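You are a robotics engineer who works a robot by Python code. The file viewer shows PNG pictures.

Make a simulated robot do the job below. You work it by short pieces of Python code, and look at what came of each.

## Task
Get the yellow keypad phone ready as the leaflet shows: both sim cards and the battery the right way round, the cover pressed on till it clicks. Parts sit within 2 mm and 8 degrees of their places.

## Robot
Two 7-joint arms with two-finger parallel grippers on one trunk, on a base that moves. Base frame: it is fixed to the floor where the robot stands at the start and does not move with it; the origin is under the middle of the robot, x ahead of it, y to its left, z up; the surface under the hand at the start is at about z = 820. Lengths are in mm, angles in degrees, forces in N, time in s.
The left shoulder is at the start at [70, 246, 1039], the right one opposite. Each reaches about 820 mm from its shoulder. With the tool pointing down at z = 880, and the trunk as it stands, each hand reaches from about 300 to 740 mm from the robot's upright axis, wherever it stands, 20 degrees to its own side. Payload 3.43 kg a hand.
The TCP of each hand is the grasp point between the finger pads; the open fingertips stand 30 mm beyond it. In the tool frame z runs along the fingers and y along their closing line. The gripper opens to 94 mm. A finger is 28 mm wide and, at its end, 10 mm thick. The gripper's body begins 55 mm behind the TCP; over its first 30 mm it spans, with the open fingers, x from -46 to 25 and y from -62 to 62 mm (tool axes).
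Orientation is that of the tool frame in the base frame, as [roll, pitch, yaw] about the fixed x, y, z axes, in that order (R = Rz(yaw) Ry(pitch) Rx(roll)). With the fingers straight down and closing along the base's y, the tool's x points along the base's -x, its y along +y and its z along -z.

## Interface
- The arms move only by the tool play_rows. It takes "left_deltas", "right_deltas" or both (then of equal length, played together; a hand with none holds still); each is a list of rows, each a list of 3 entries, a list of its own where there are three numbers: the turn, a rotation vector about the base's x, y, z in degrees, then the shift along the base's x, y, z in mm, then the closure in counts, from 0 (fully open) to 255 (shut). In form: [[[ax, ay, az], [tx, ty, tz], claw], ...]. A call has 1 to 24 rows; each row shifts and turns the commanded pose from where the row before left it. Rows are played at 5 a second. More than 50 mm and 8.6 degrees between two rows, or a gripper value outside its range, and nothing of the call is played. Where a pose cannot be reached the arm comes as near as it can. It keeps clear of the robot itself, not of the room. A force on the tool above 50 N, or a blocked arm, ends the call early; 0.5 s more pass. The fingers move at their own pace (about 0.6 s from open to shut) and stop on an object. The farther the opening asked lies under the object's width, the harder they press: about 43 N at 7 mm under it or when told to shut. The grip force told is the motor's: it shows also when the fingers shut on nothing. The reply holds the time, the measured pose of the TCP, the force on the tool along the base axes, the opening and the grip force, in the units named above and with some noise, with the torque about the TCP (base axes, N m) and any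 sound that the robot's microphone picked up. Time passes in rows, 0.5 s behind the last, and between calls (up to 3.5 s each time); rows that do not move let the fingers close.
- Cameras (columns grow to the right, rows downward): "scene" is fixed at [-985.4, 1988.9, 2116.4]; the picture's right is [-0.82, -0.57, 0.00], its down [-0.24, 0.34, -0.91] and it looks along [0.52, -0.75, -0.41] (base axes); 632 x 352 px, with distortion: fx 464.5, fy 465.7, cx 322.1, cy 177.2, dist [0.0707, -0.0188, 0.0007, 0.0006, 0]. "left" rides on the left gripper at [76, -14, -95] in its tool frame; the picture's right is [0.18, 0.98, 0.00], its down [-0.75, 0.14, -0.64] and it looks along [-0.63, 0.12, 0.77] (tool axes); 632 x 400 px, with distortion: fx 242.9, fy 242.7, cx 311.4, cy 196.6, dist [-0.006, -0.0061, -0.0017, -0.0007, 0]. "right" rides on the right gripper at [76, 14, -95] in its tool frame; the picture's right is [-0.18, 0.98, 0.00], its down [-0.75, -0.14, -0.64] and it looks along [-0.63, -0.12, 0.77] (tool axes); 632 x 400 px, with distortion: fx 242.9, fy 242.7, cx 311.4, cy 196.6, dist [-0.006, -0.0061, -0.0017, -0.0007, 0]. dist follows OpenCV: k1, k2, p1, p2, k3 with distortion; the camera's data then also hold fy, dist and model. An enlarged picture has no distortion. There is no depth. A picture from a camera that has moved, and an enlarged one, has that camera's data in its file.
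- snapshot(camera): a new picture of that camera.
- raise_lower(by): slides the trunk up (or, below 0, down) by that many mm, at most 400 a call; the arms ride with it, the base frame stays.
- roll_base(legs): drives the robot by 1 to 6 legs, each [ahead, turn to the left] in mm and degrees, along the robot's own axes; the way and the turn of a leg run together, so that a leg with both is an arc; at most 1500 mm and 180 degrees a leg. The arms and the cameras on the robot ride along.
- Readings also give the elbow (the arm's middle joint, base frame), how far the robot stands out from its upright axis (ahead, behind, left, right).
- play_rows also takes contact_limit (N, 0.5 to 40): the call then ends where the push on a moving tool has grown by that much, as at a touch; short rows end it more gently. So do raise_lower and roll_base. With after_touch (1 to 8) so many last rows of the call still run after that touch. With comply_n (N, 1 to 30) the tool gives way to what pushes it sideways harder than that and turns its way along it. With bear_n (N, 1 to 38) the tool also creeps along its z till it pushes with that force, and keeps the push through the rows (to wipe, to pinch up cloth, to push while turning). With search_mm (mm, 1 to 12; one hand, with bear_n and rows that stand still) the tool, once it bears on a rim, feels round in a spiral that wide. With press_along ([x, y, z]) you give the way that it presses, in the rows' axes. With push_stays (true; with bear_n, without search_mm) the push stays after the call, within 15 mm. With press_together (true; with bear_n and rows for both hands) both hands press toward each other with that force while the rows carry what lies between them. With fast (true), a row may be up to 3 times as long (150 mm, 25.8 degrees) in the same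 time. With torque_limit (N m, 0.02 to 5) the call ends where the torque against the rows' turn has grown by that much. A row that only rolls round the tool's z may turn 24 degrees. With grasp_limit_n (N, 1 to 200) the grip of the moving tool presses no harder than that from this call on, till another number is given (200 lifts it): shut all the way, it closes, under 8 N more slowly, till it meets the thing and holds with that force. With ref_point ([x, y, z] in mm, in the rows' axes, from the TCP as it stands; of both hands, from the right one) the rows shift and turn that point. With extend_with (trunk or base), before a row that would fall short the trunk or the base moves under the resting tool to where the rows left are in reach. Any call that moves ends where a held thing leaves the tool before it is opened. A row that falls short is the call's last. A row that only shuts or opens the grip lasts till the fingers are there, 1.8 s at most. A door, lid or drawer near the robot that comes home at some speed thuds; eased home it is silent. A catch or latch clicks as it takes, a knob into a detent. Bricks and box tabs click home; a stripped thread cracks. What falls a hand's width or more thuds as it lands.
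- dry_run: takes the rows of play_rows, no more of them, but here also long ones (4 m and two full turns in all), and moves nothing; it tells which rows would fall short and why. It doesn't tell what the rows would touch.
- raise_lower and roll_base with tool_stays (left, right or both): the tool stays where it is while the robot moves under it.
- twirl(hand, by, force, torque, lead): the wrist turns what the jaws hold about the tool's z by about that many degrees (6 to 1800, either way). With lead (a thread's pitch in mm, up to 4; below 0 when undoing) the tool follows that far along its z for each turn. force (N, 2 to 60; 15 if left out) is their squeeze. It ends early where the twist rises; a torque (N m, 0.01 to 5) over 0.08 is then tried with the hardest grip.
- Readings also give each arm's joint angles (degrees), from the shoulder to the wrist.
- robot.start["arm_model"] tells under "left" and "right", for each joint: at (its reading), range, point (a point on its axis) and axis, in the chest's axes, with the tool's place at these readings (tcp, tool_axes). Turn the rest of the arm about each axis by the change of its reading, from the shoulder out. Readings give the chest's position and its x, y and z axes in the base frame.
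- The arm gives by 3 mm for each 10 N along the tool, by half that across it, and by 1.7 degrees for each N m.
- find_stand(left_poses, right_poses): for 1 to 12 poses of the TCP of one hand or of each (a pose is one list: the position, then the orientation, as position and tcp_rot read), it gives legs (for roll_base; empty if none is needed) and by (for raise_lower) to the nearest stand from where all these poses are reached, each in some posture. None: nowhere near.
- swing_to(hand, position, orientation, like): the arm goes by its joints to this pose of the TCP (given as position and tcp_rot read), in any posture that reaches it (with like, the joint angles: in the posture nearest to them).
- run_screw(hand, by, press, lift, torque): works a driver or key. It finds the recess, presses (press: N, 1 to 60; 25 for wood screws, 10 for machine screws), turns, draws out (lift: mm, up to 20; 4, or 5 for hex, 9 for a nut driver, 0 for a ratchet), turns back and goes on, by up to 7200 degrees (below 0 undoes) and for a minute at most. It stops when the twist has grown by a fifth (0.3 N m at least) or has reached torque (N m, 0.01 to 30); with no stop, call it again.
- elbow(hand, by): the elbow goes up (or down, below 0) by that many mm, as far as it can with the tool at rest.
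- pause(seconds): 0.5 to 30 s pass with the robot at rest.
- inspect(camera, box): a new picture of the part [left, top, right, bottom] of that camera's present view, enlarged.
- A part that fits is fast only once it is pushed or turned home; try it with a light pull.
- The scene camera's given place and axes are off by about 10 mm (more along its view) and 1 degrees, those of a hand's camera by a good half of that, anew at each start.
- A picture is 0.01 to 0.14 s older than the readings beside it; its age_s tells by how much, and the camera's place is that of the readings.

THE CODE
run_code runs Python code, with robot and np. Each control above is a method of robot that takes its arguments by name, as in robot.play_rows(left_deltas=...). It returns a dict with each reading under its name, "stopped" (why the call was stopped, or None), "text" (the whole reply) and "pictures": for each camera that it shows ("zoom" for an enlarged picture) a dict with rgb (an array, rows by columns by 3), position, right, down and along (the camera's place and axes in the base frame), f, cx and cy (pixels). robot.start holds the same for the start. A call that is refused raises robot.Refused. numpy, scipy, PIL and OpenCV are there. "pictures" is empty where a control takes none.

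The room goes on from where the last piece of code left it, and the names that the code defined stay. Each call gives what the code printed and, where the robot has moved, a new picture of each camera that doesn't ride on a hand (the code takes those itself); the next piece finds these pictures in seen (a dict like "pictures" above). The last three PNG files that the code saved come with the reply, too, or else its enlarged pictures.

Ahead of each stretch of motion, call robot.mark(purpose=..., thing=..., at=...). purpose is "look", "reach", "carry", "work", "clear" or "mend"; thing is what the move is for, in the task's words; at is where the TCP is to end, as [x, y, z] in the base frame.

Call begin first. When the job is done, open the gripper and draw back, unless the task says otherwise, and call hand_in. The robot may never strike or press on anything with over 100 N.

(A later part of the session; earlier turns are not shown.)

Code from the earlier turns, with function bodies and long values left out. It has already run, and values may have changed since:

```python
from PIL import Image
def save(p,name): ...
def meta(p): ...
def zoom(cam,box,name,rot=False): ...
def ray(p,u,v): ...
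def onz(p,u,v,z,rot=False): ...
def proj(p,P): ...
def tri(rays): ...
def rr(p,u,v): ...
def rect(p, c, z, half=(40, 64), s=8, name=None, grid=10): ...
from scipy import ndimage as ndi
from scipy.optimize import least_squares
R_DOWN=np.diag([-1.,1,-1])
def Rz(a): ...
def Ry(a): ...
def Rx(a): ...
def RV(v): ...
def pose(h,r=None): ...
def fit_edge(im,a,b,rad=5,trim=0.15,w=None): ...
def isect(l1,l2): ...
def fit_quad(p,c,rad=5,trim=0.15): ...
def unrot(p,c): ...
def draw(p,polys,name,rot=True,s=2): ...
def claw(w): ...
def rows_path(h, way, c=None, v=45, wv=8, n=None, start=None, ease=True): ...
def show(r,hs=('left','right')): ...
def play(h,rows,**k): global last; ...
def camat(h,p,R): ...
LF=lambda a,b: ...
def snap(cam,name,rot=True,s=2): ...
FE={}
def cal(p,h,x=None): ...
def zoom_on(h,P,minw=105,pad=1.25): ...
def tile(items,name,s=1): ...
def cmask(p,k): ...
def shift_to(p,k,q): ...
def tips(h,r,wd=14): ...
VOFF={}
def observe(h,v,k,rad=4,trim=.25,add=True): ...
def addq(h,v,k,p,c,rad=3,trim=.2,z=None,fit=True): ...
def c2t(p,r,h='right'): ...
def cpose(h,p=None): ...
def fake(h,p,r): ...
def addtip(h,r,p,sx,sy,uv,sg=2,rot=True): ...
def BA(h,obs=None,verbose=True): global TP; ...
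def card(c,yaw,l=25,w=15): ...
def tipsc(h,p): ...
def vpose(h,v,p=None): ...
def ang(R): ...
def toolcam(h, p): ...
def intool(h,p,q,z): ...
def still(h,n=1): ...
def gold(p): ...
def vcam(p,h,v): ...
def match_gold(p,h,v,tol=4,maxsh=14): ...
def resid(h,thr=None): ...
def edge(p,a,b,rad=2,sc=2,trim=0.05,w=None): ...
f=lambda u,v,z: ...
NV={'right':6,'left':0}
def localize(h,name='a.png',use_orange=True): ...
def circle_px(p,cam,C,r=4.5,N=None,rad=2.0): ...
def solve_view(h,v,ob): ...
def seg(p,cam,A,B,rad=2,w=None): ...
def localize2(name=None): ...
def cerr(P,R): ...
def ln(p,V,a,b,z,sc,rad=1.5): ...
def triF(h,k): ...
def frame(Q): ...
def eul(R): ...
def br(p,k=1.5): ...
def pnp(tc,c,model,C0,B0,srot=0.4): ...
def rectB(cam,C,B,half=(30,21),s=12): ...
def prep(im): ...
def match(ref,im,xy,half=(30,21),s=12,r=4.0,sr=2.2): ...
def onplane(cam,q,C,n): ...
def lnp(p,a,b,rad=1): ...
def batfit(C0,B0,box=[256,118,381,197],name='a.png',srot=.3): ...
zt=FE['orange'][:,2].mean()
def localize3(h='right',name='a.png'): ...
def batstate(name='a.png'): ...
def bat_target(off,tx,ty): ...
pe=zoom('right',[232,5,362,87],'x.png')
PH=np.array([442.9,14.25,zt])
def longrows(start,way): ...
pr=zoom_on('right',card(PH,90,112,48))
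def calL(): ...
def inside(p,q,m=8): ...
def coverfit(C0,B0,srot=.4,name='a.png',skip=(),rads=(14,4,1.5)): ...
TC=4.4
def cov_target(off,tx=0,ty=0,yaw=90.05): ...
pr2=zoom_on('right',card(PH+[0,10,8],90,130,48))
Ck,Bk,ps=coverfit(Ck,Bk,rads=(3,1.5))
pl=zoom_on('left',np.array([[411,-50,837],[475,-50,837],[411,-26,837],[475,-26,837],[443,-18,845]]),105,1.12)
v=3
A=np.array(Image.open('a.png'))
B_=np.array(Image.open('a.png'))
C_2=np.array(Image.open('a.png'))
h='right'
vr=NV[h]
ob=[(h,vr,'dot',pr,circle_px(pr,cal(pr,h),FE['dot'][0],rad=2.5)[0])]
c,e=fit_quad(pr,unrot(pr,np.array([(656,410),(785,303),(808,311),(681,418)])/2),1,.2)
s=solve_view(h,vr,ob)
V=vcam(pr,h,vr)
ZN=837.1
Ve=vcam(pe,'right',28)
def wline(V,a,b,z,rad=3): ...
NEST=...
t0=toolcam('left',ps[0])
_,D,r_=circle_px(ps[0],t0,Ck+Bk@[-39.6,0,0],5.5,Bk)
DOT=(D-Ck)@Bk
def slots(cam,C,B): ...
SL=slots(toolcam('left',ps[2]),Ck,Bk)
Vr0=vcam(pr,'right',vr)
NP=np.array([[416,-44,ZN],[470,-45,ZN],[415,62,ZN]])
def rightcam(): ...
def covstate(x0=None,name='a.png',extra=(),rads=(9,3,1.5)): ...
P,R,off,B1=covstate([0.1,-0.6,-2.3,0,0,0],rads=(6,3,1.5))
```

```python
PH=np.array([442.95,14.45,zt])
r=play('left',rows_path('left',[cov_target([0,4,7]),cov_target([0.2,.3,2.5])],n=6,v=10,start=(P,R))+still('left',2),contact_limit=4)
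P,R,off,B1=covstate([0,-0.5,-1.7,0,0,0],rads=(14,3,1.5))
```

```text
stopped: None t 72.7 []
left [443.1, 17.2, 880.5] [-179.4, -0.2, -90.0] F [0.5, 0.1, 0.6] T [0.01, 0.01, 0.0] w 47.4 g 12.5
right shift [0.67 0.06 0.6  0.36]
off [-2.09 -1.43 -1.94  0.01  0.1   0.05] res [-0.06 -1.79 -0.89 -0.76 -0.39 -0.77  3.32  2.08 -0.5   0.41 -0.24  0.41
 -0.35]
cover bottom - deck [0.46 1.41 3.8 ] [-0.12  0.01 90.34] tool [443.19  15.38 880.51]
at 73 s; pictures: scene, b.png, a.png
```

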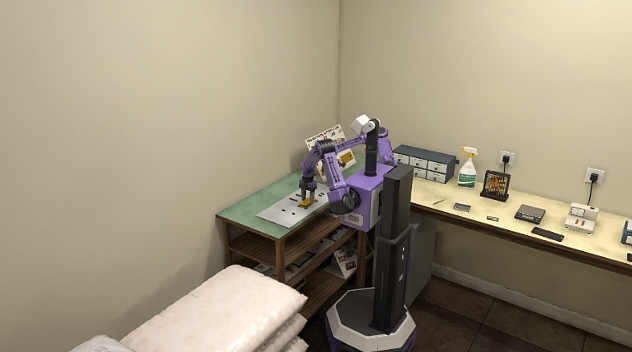

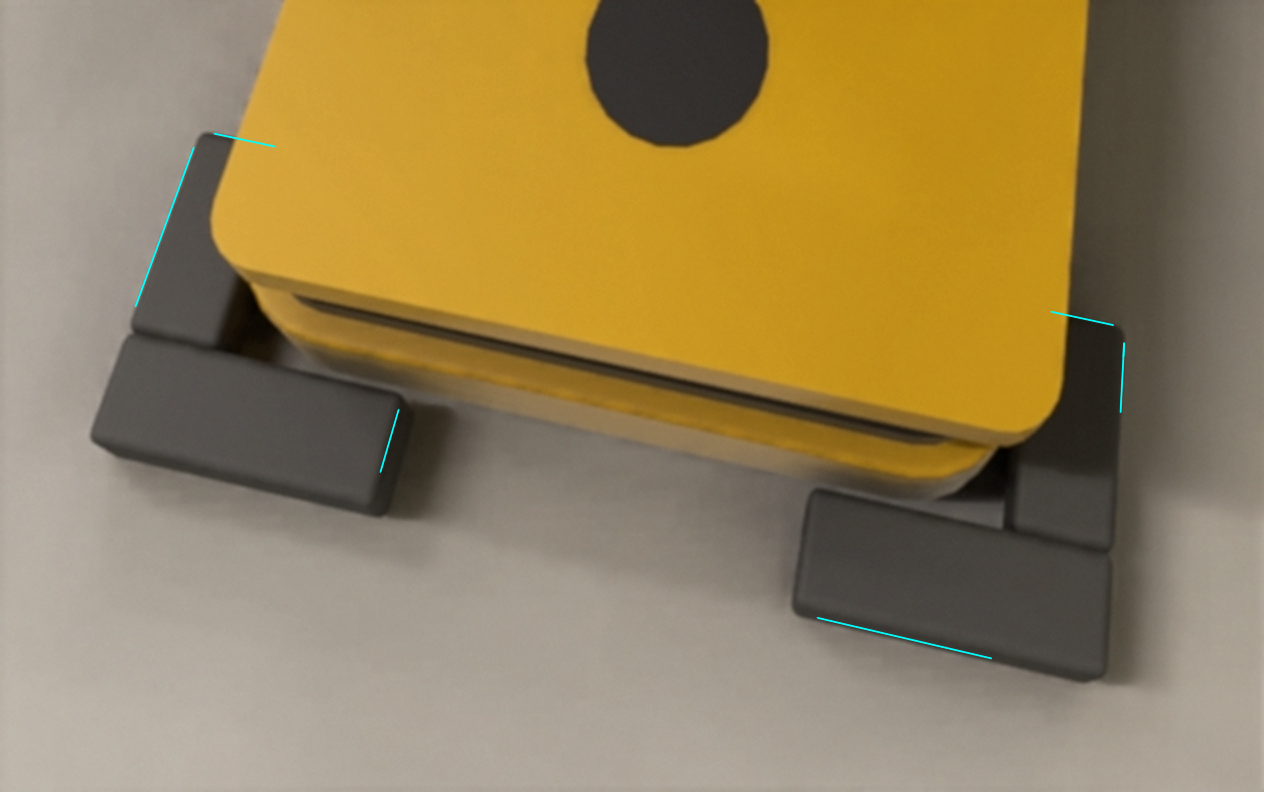

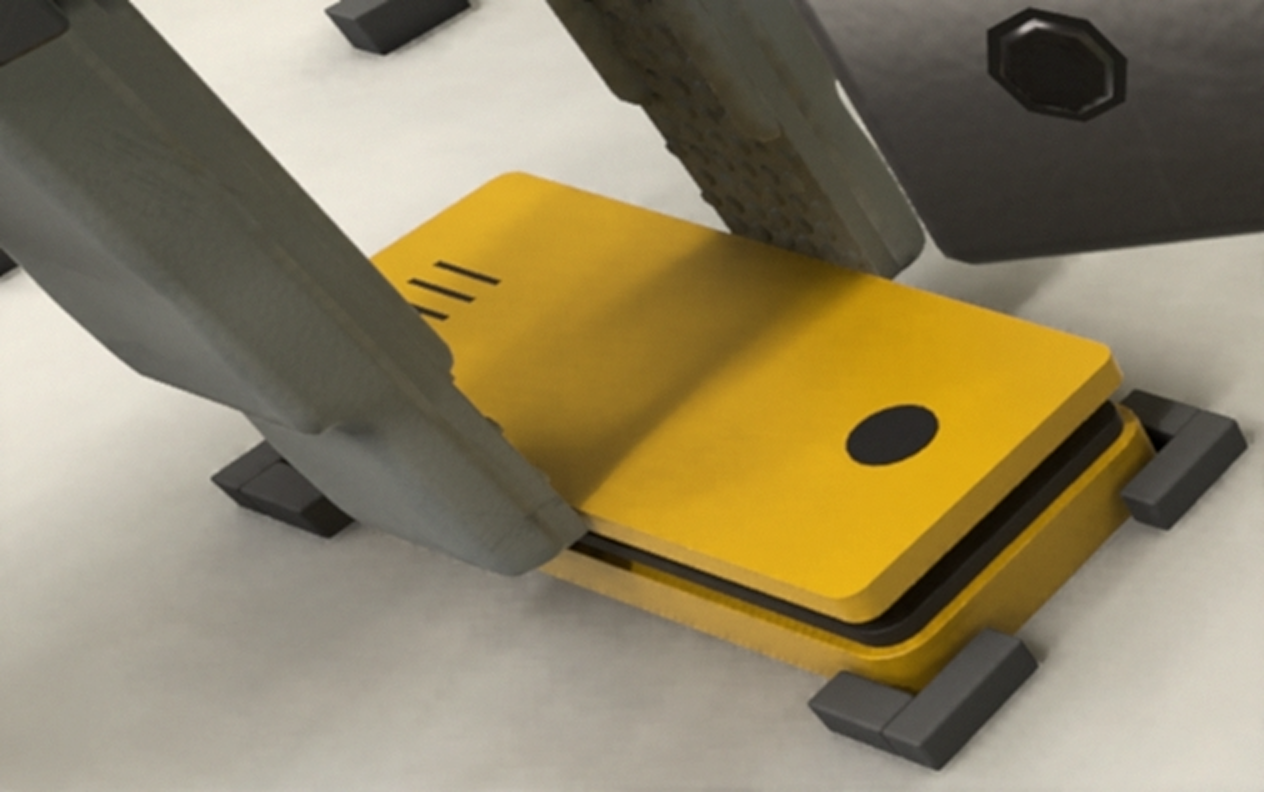

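```python
NEST[1]=np.array([[413.4,-30.44,ZN],[414.6,-30.44,ZN]]);NEST[3]=np.array([[470.8,-30.34,ZN],[472.8,-30.34,ZN]]);del NEST[4:]
p=zoom_on('left',np.array([[411,-50,837],[475,-50,837],[411,-26,837],[475,-26,837]]),105,1.12);V=vcam(p,'left',NV['left'])
NEST+=[wline(V,(457,-42.3),(463,-42.3),ZN),wline(V,(473.4,-43.5),(473.4,-47.5),ZN),wline(V,(412.6,-43.2),(412.6,-47.5),ZN)];print([n[:,:2].ravel() for n in NEST[4:]])
rows=[[[0,0,-.2],[-.4,-1.15,-1.6],255],[[0,0,0],[0,0,-.8],255]]+[[[0,0,0],[0,0,-.5],255]]*11
r=play('left',rows,contact_limit=3)
Ck,Bk,ps=coverfit(Ck,Bk,rads=(3,1.5),name=None)
P,R,off,B1=covstate([-1,-1,-2,0,0,0],rads=(14,3,1.5))
```

```text
[array([457.01, -42.34, 463.01, -42.33]), array([473.53, -43.49, 473.54, -47.49]), array([412.66, -43.22, 412.67, -47.52])]
stopped: stopped in row 10 (left hand): the force on the tool changed by as much as was asked; the commanded pose now lies on the row's line, as far along as the tool got t 75.3 ['heard: snap']
left [441.0, 14.8, 875.2] [-179.4, -0.2, -90.0] F [0.3, -0.6, -1.4] T [-0.01, 0.03, 0.01] w 47.4 g 11.9
cover in tool [-0.57  0.03 27.78] [ 0.44 -0.18  0.4 ] [0, 1, 2, 3, 4, 5, 6, 7] [-0.07  0.03  0.04 -0.44  0.14  0.26  0.32 -0.24  0.27  0.4   0.07 -0.99
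 -0.76  0.6  -0.66 -0.22 -0.19  0.92  0.79]
right shift [1.11 0.02 0.52 0.69]
off [-0.55 -2.91 -2.04  0.07  0.02  0.01] res [-0.01 -0.45 -0.49  0.22 -0.82 -0.13 -0.12  0.45  0.65  0.11  0.2  -0.08
  0.05]
cover bottom - deck [ 0.15  0.1  -2.46] [-0.18  0.14 90.33] tool [442.82  14.14 874.17]
at 75 s; pictures: scene, b.png, a.png
```

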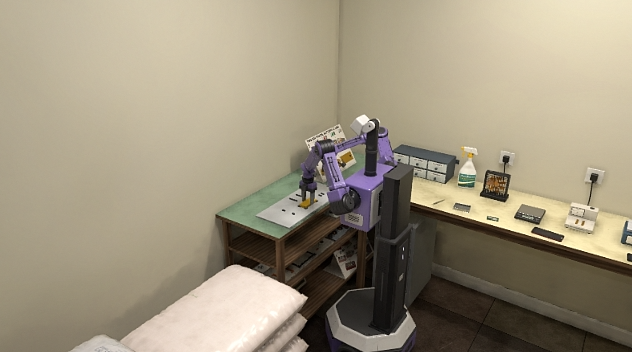

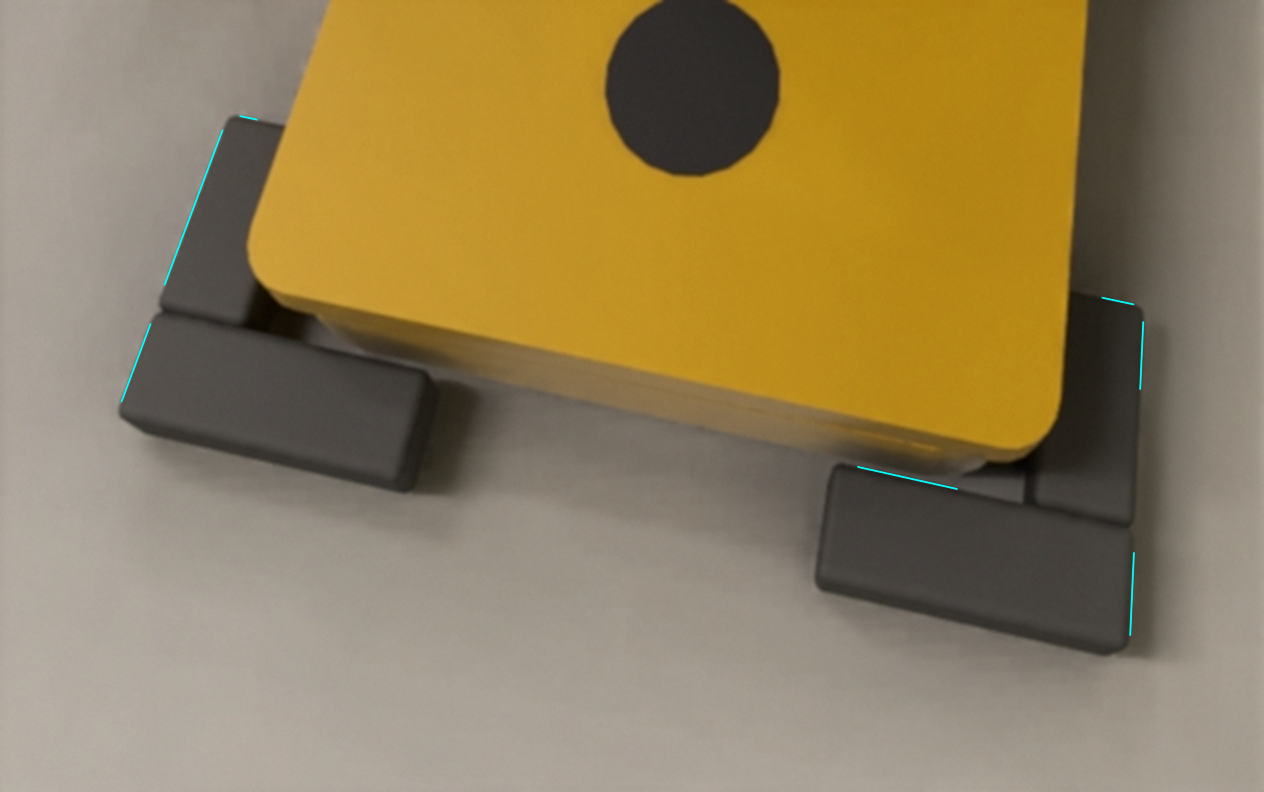

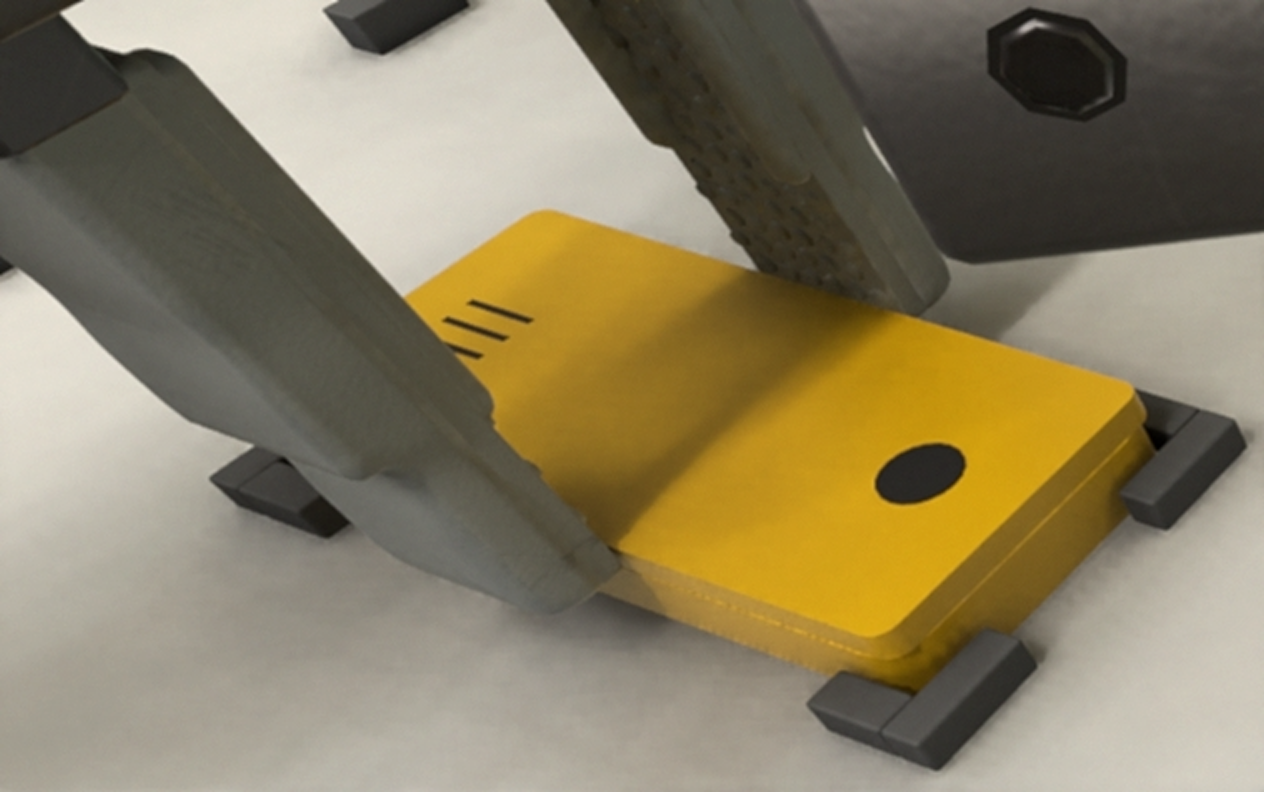

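```python
robot.mark(purpose='work',thing='cover',at=[442.8,14.1,873])
r=play('left',[[[0,0,0],[0,0,-.7],255]]*8+still('left',2),contact_limit=16);print(r.get('left_mean force'))
Ck,Bk,ps=coverfit(Ck,Bk,rads=(6,3,1.5),name=None)
P,R,off,B1=covstate([-1,-2,-2,0,0,0],rads=(14,3,1.5))
```

```text
stopped: None t 77.4 []
left [441.0, 14.6, 874.7] [-179.4, -0.1, -90.4] F [-1.6, 0.2, 10.4] T [0.0, -0.02, 0.09] w 47.3 g 12.1
[-0.53, 0.65, 9.82]
cover in tool [-0.56  0.04 27.7 ] [ 0.37 -0.01  0.39] [0, 1, 2, 3, 4, 5, 6, 7] [ 0.16  0.42  0.04 -0.49  0.15  0.23  0.44 -0.28  0.36  0.39  0.04 -1.08
 -0.86  0.66 -0.69 -0.3  -0.08  0.95  0.84]
right shift [-2.08 -0.19 -2.04  0.17]
off [-0.53 -1.16 -1.54  0.18  0.01  0.12] res [ 0.18 -0.82 -0.58  0.38 -0.92  0.11 -0.35  0.43  0.52  0.17  0.28  0.24
  0.2 ]
cover bottom - deck [ 0.08 -0.01 -2.78] [-0.25  0.08 89.98] tool [442.75  13.93 873.78]
at 77 s; pictures: scene, b.png, a.png
```

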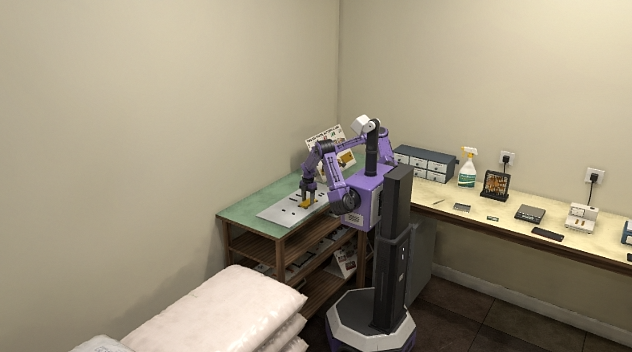

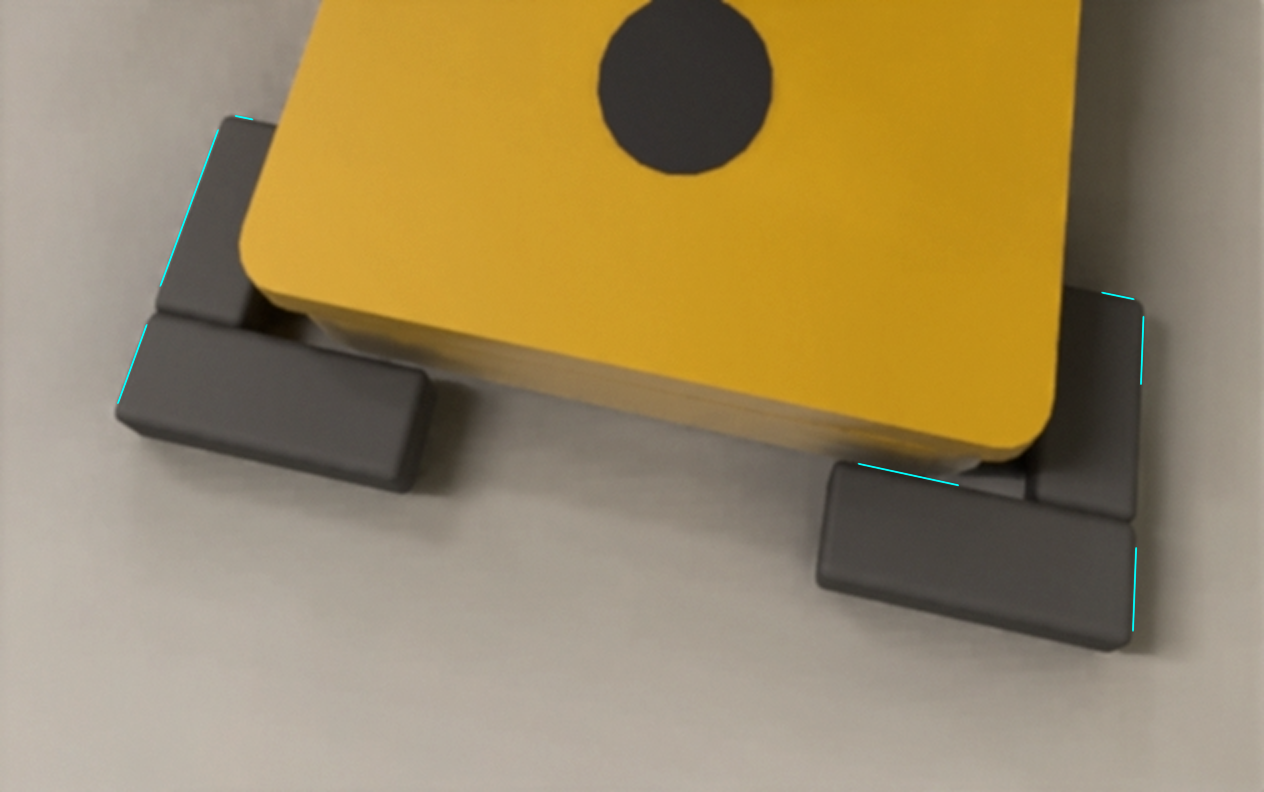

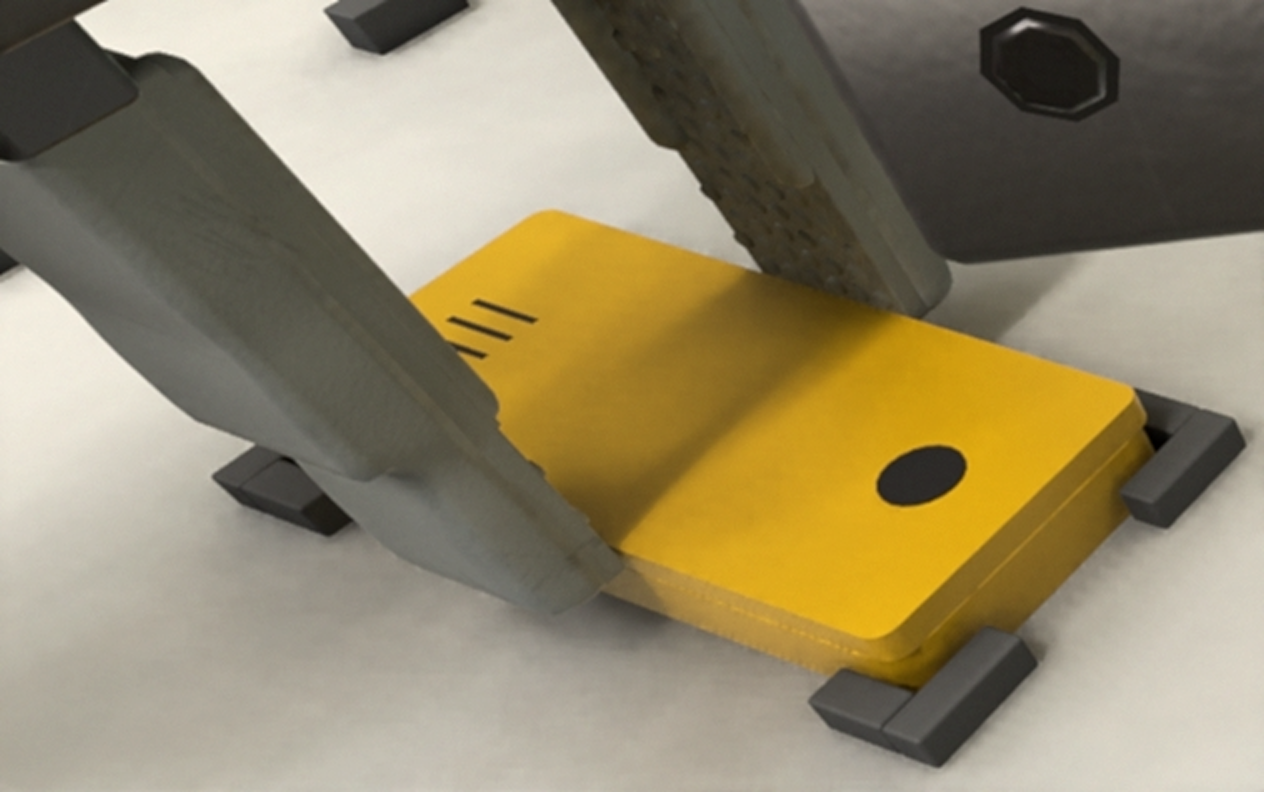

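```python
robot.mark(purpose='work',thing='cover',at=[442.8,14.0,875.3])
r=play('left',[[[0,0,0],[0,0,1.6],255]]*3+still('left',2));print(r.get('left_mean force'))
r=play('left',[[[0,0,0],[0,0,.45],255]]*4+still('left',3),contact_limit=3);print(r.get('left_mean force'))
P,R,off,B1=covstate([-1,-2,-2,0,0,0],rads=(14,3,1.5))
zoom('scene',[298,194,320,208],'c.png');
```

```text
stopped: None t 78.7 []
left [442.7, 14.6, 875.3] [-179.8, 0.0, -90.3] F [-1.8, -0.2, -0.9] T [-0.01, 0.08, 0.06] w 47.5 g 11.9
[-0.96, -1.02, -1.04]
stopped: None t 80.3 []
left [442.4, 16.4, 877.3] [-179.8, -0.2, -90.2] F [-0.2, -2.8, -2.1] T [-0.11, 0.02, 0.08] w 47.5 g 11.9
[-0.66, -2.56, -1.56]
right shift [ 1.74 -3.44  0.31 -1.79]
off [ 0.4  -1.17 -1.15 -0.1  -0.11  0.14] res [-0.64 -1.29  0.02 -0.28 -1.33 -0.13  0.1  -0.29  1.12  0.5  -0.49  0.06
 -0.67]
cover bottom - deck [ 0.4   0.07 -0.03] [ 0.1   0.17 90.08] tool [443.27  14.06 876.53]
at 80 s; pictures: scene, b.png, a.png, c.png
```

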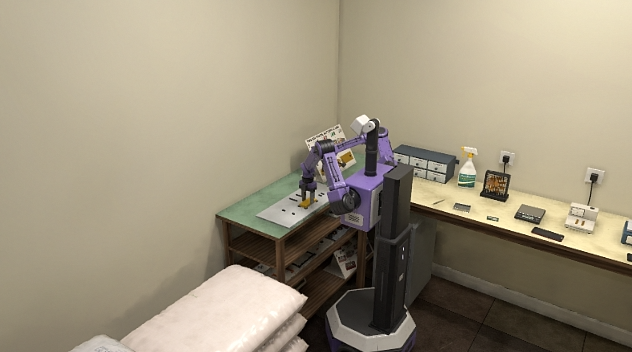

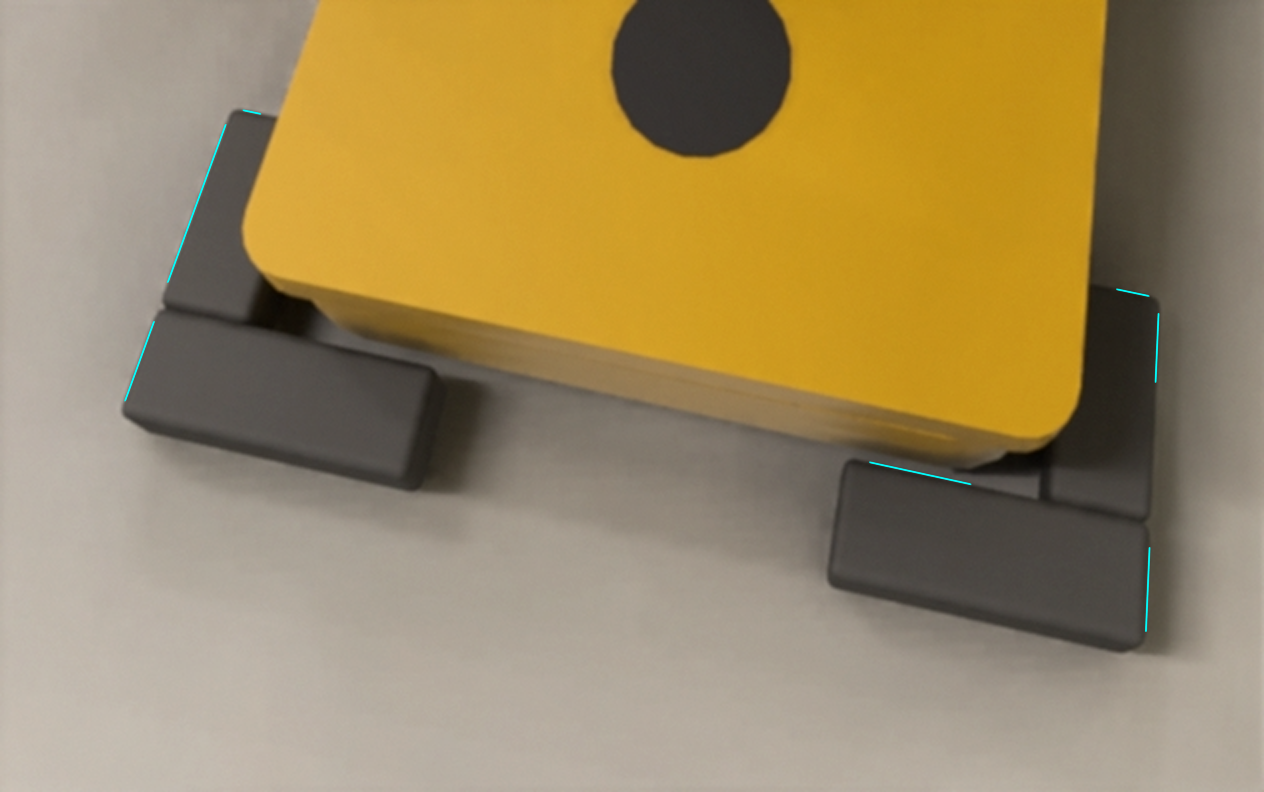

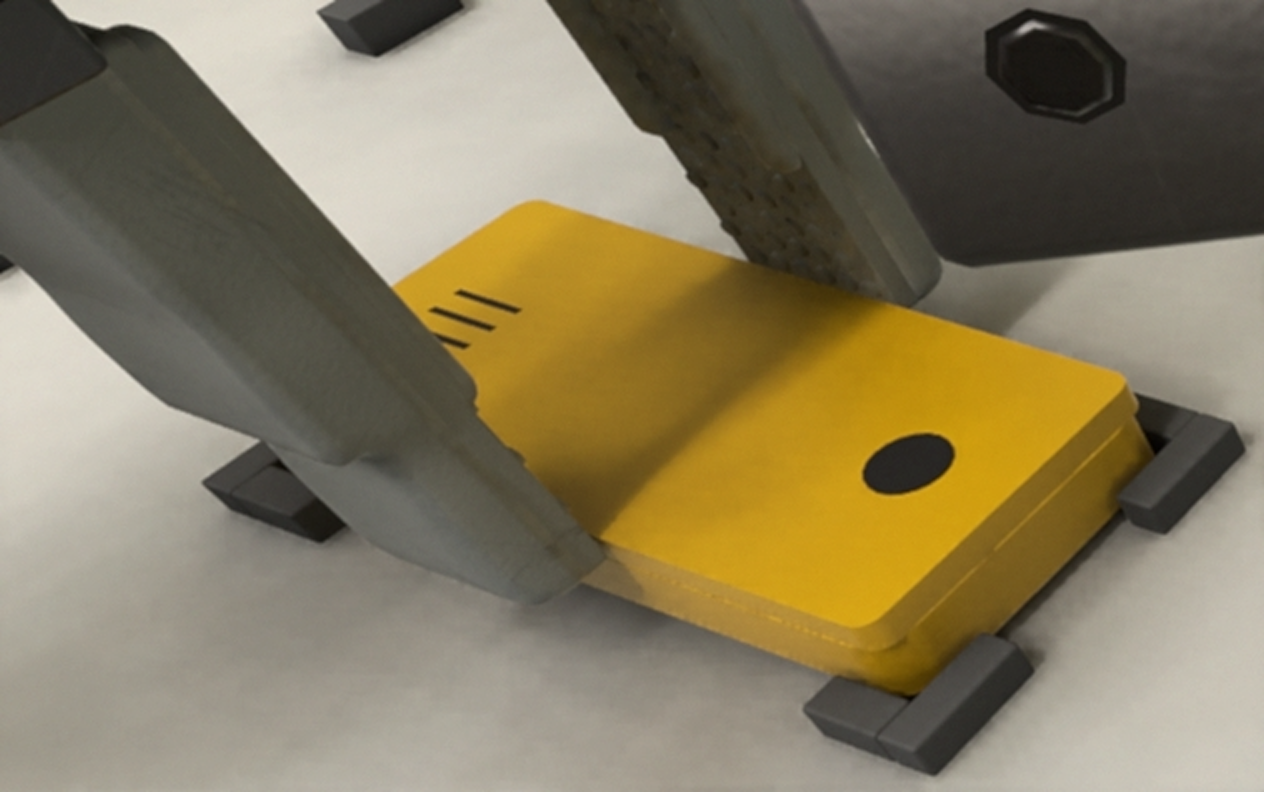

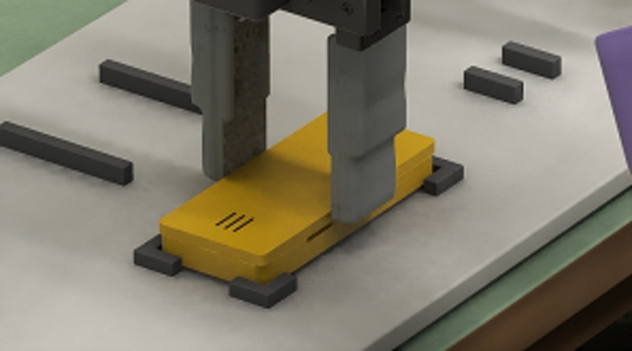

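```python
robot.mark(purpose='work',thing='cover',at=[442.8,14,873.8])
r=play('left',[[[0,0,0],[-.2,-.3,-1],255],[[0,0,0],[-.1,-.2,-1],255]]+[[[0,0,0],[0,0,-.6],255]]*4+still('left'),contact_limit=6)
robot.mark(purpose='clear',thing='cover',at=[445,90,990])
cw=int(claw(66))
r=play('left',[[[0,0,0],[0,0,0],cw]]*2)
if r['left_width']>56:
    P,R=cpose('left')
    r=play('left',rows_path('left',[(P+[0,3,35],R),([445,90,990],Rz(60)@R_DOWN)],0,v=30,start=(P,R)))
pf=zoom_on('right',card(PH,90,120,50));tile([(pf,[])],'a.png',2)
zoom('scene',[298,194,320,208],'b.png');zoom('scene',[250,125,375,230],'c.png');
```

```text
stopped: None t 81.9 []
left [442.1, 16.1, 873.5] [-179.8, -0.1, -90.3] F [-0.4, -2.8, 1.7] T [-0.05, -0.03, 0.08] w 47.5 g 11.7
stopped: None t 83.1 []
left [442.2, 15.9, 873.3] [-179.7, 0.1, -90.3] F [-0.7, 0.9, 0.1] T [-0.02, -0.01, 0.01] w 66.3 g 0.0
stopped: None t 85.3 []
left [442.3, 90.6, 988.3] [-179.9, -0.1, -119.8] F [-0.5, -0.5, 0.3] T [0.0, 0.01, -0.01] w 94.0 g 0.0
at 85 s; pictures: scene, a.png, b.png, c.png
```

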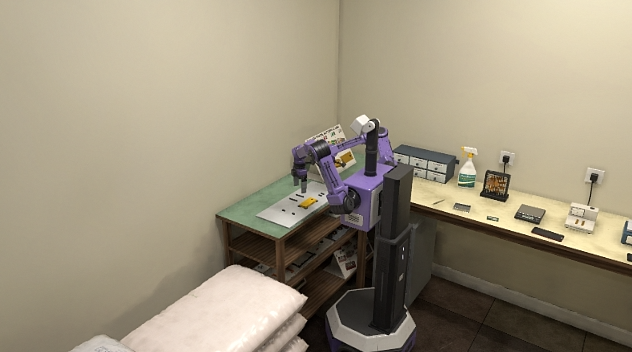

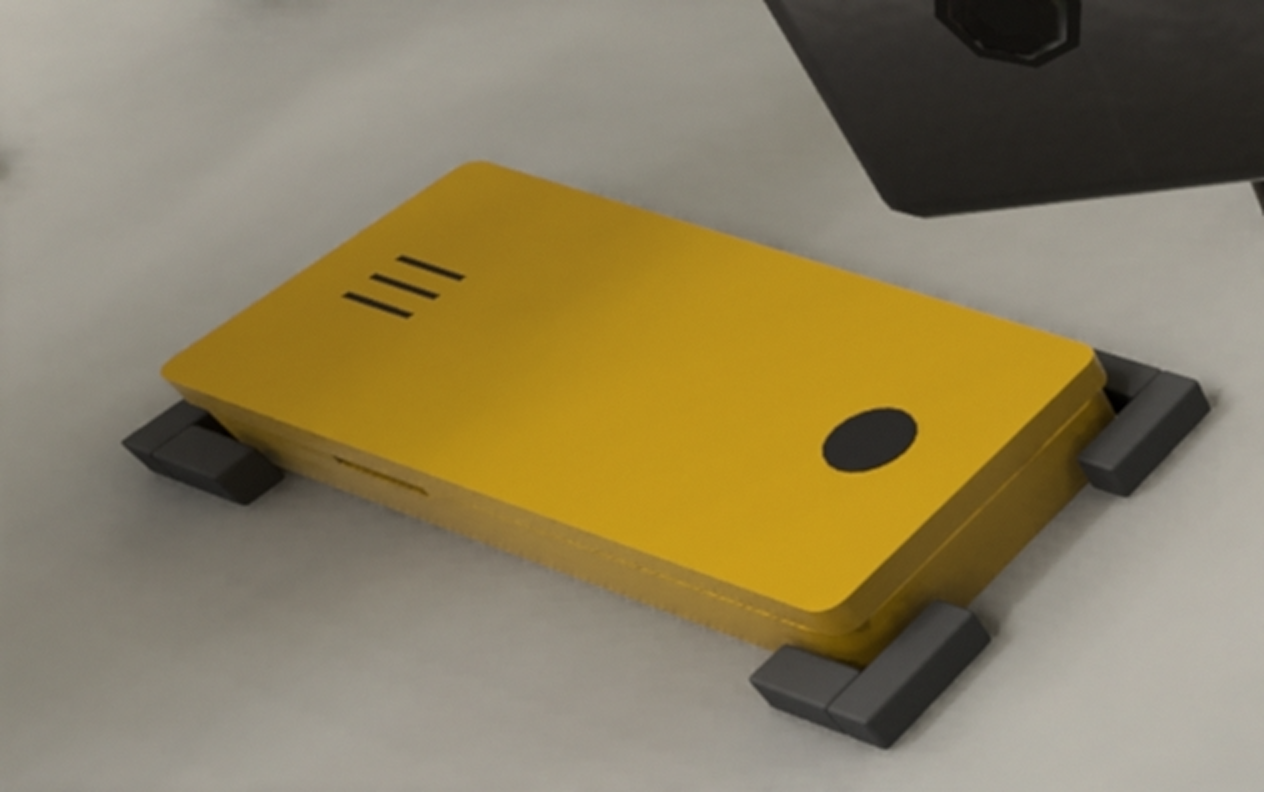

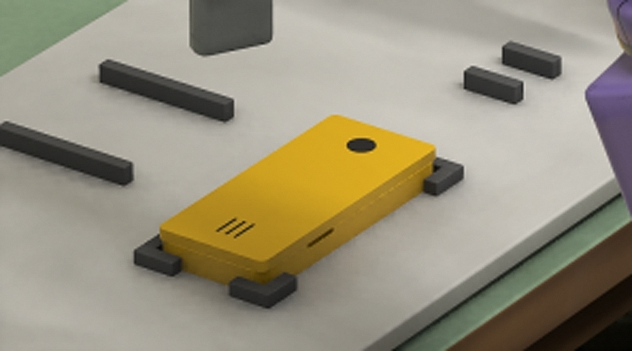

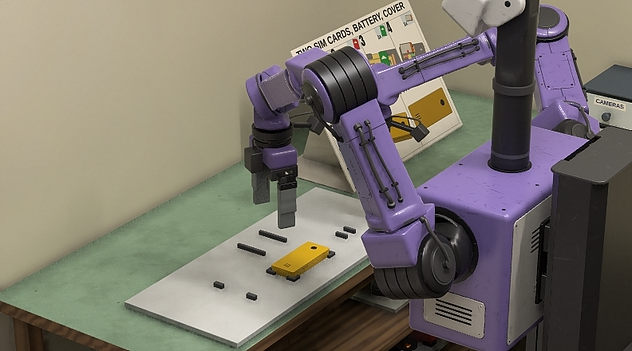

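Request:
hand_in()

```text
Handed in.
```

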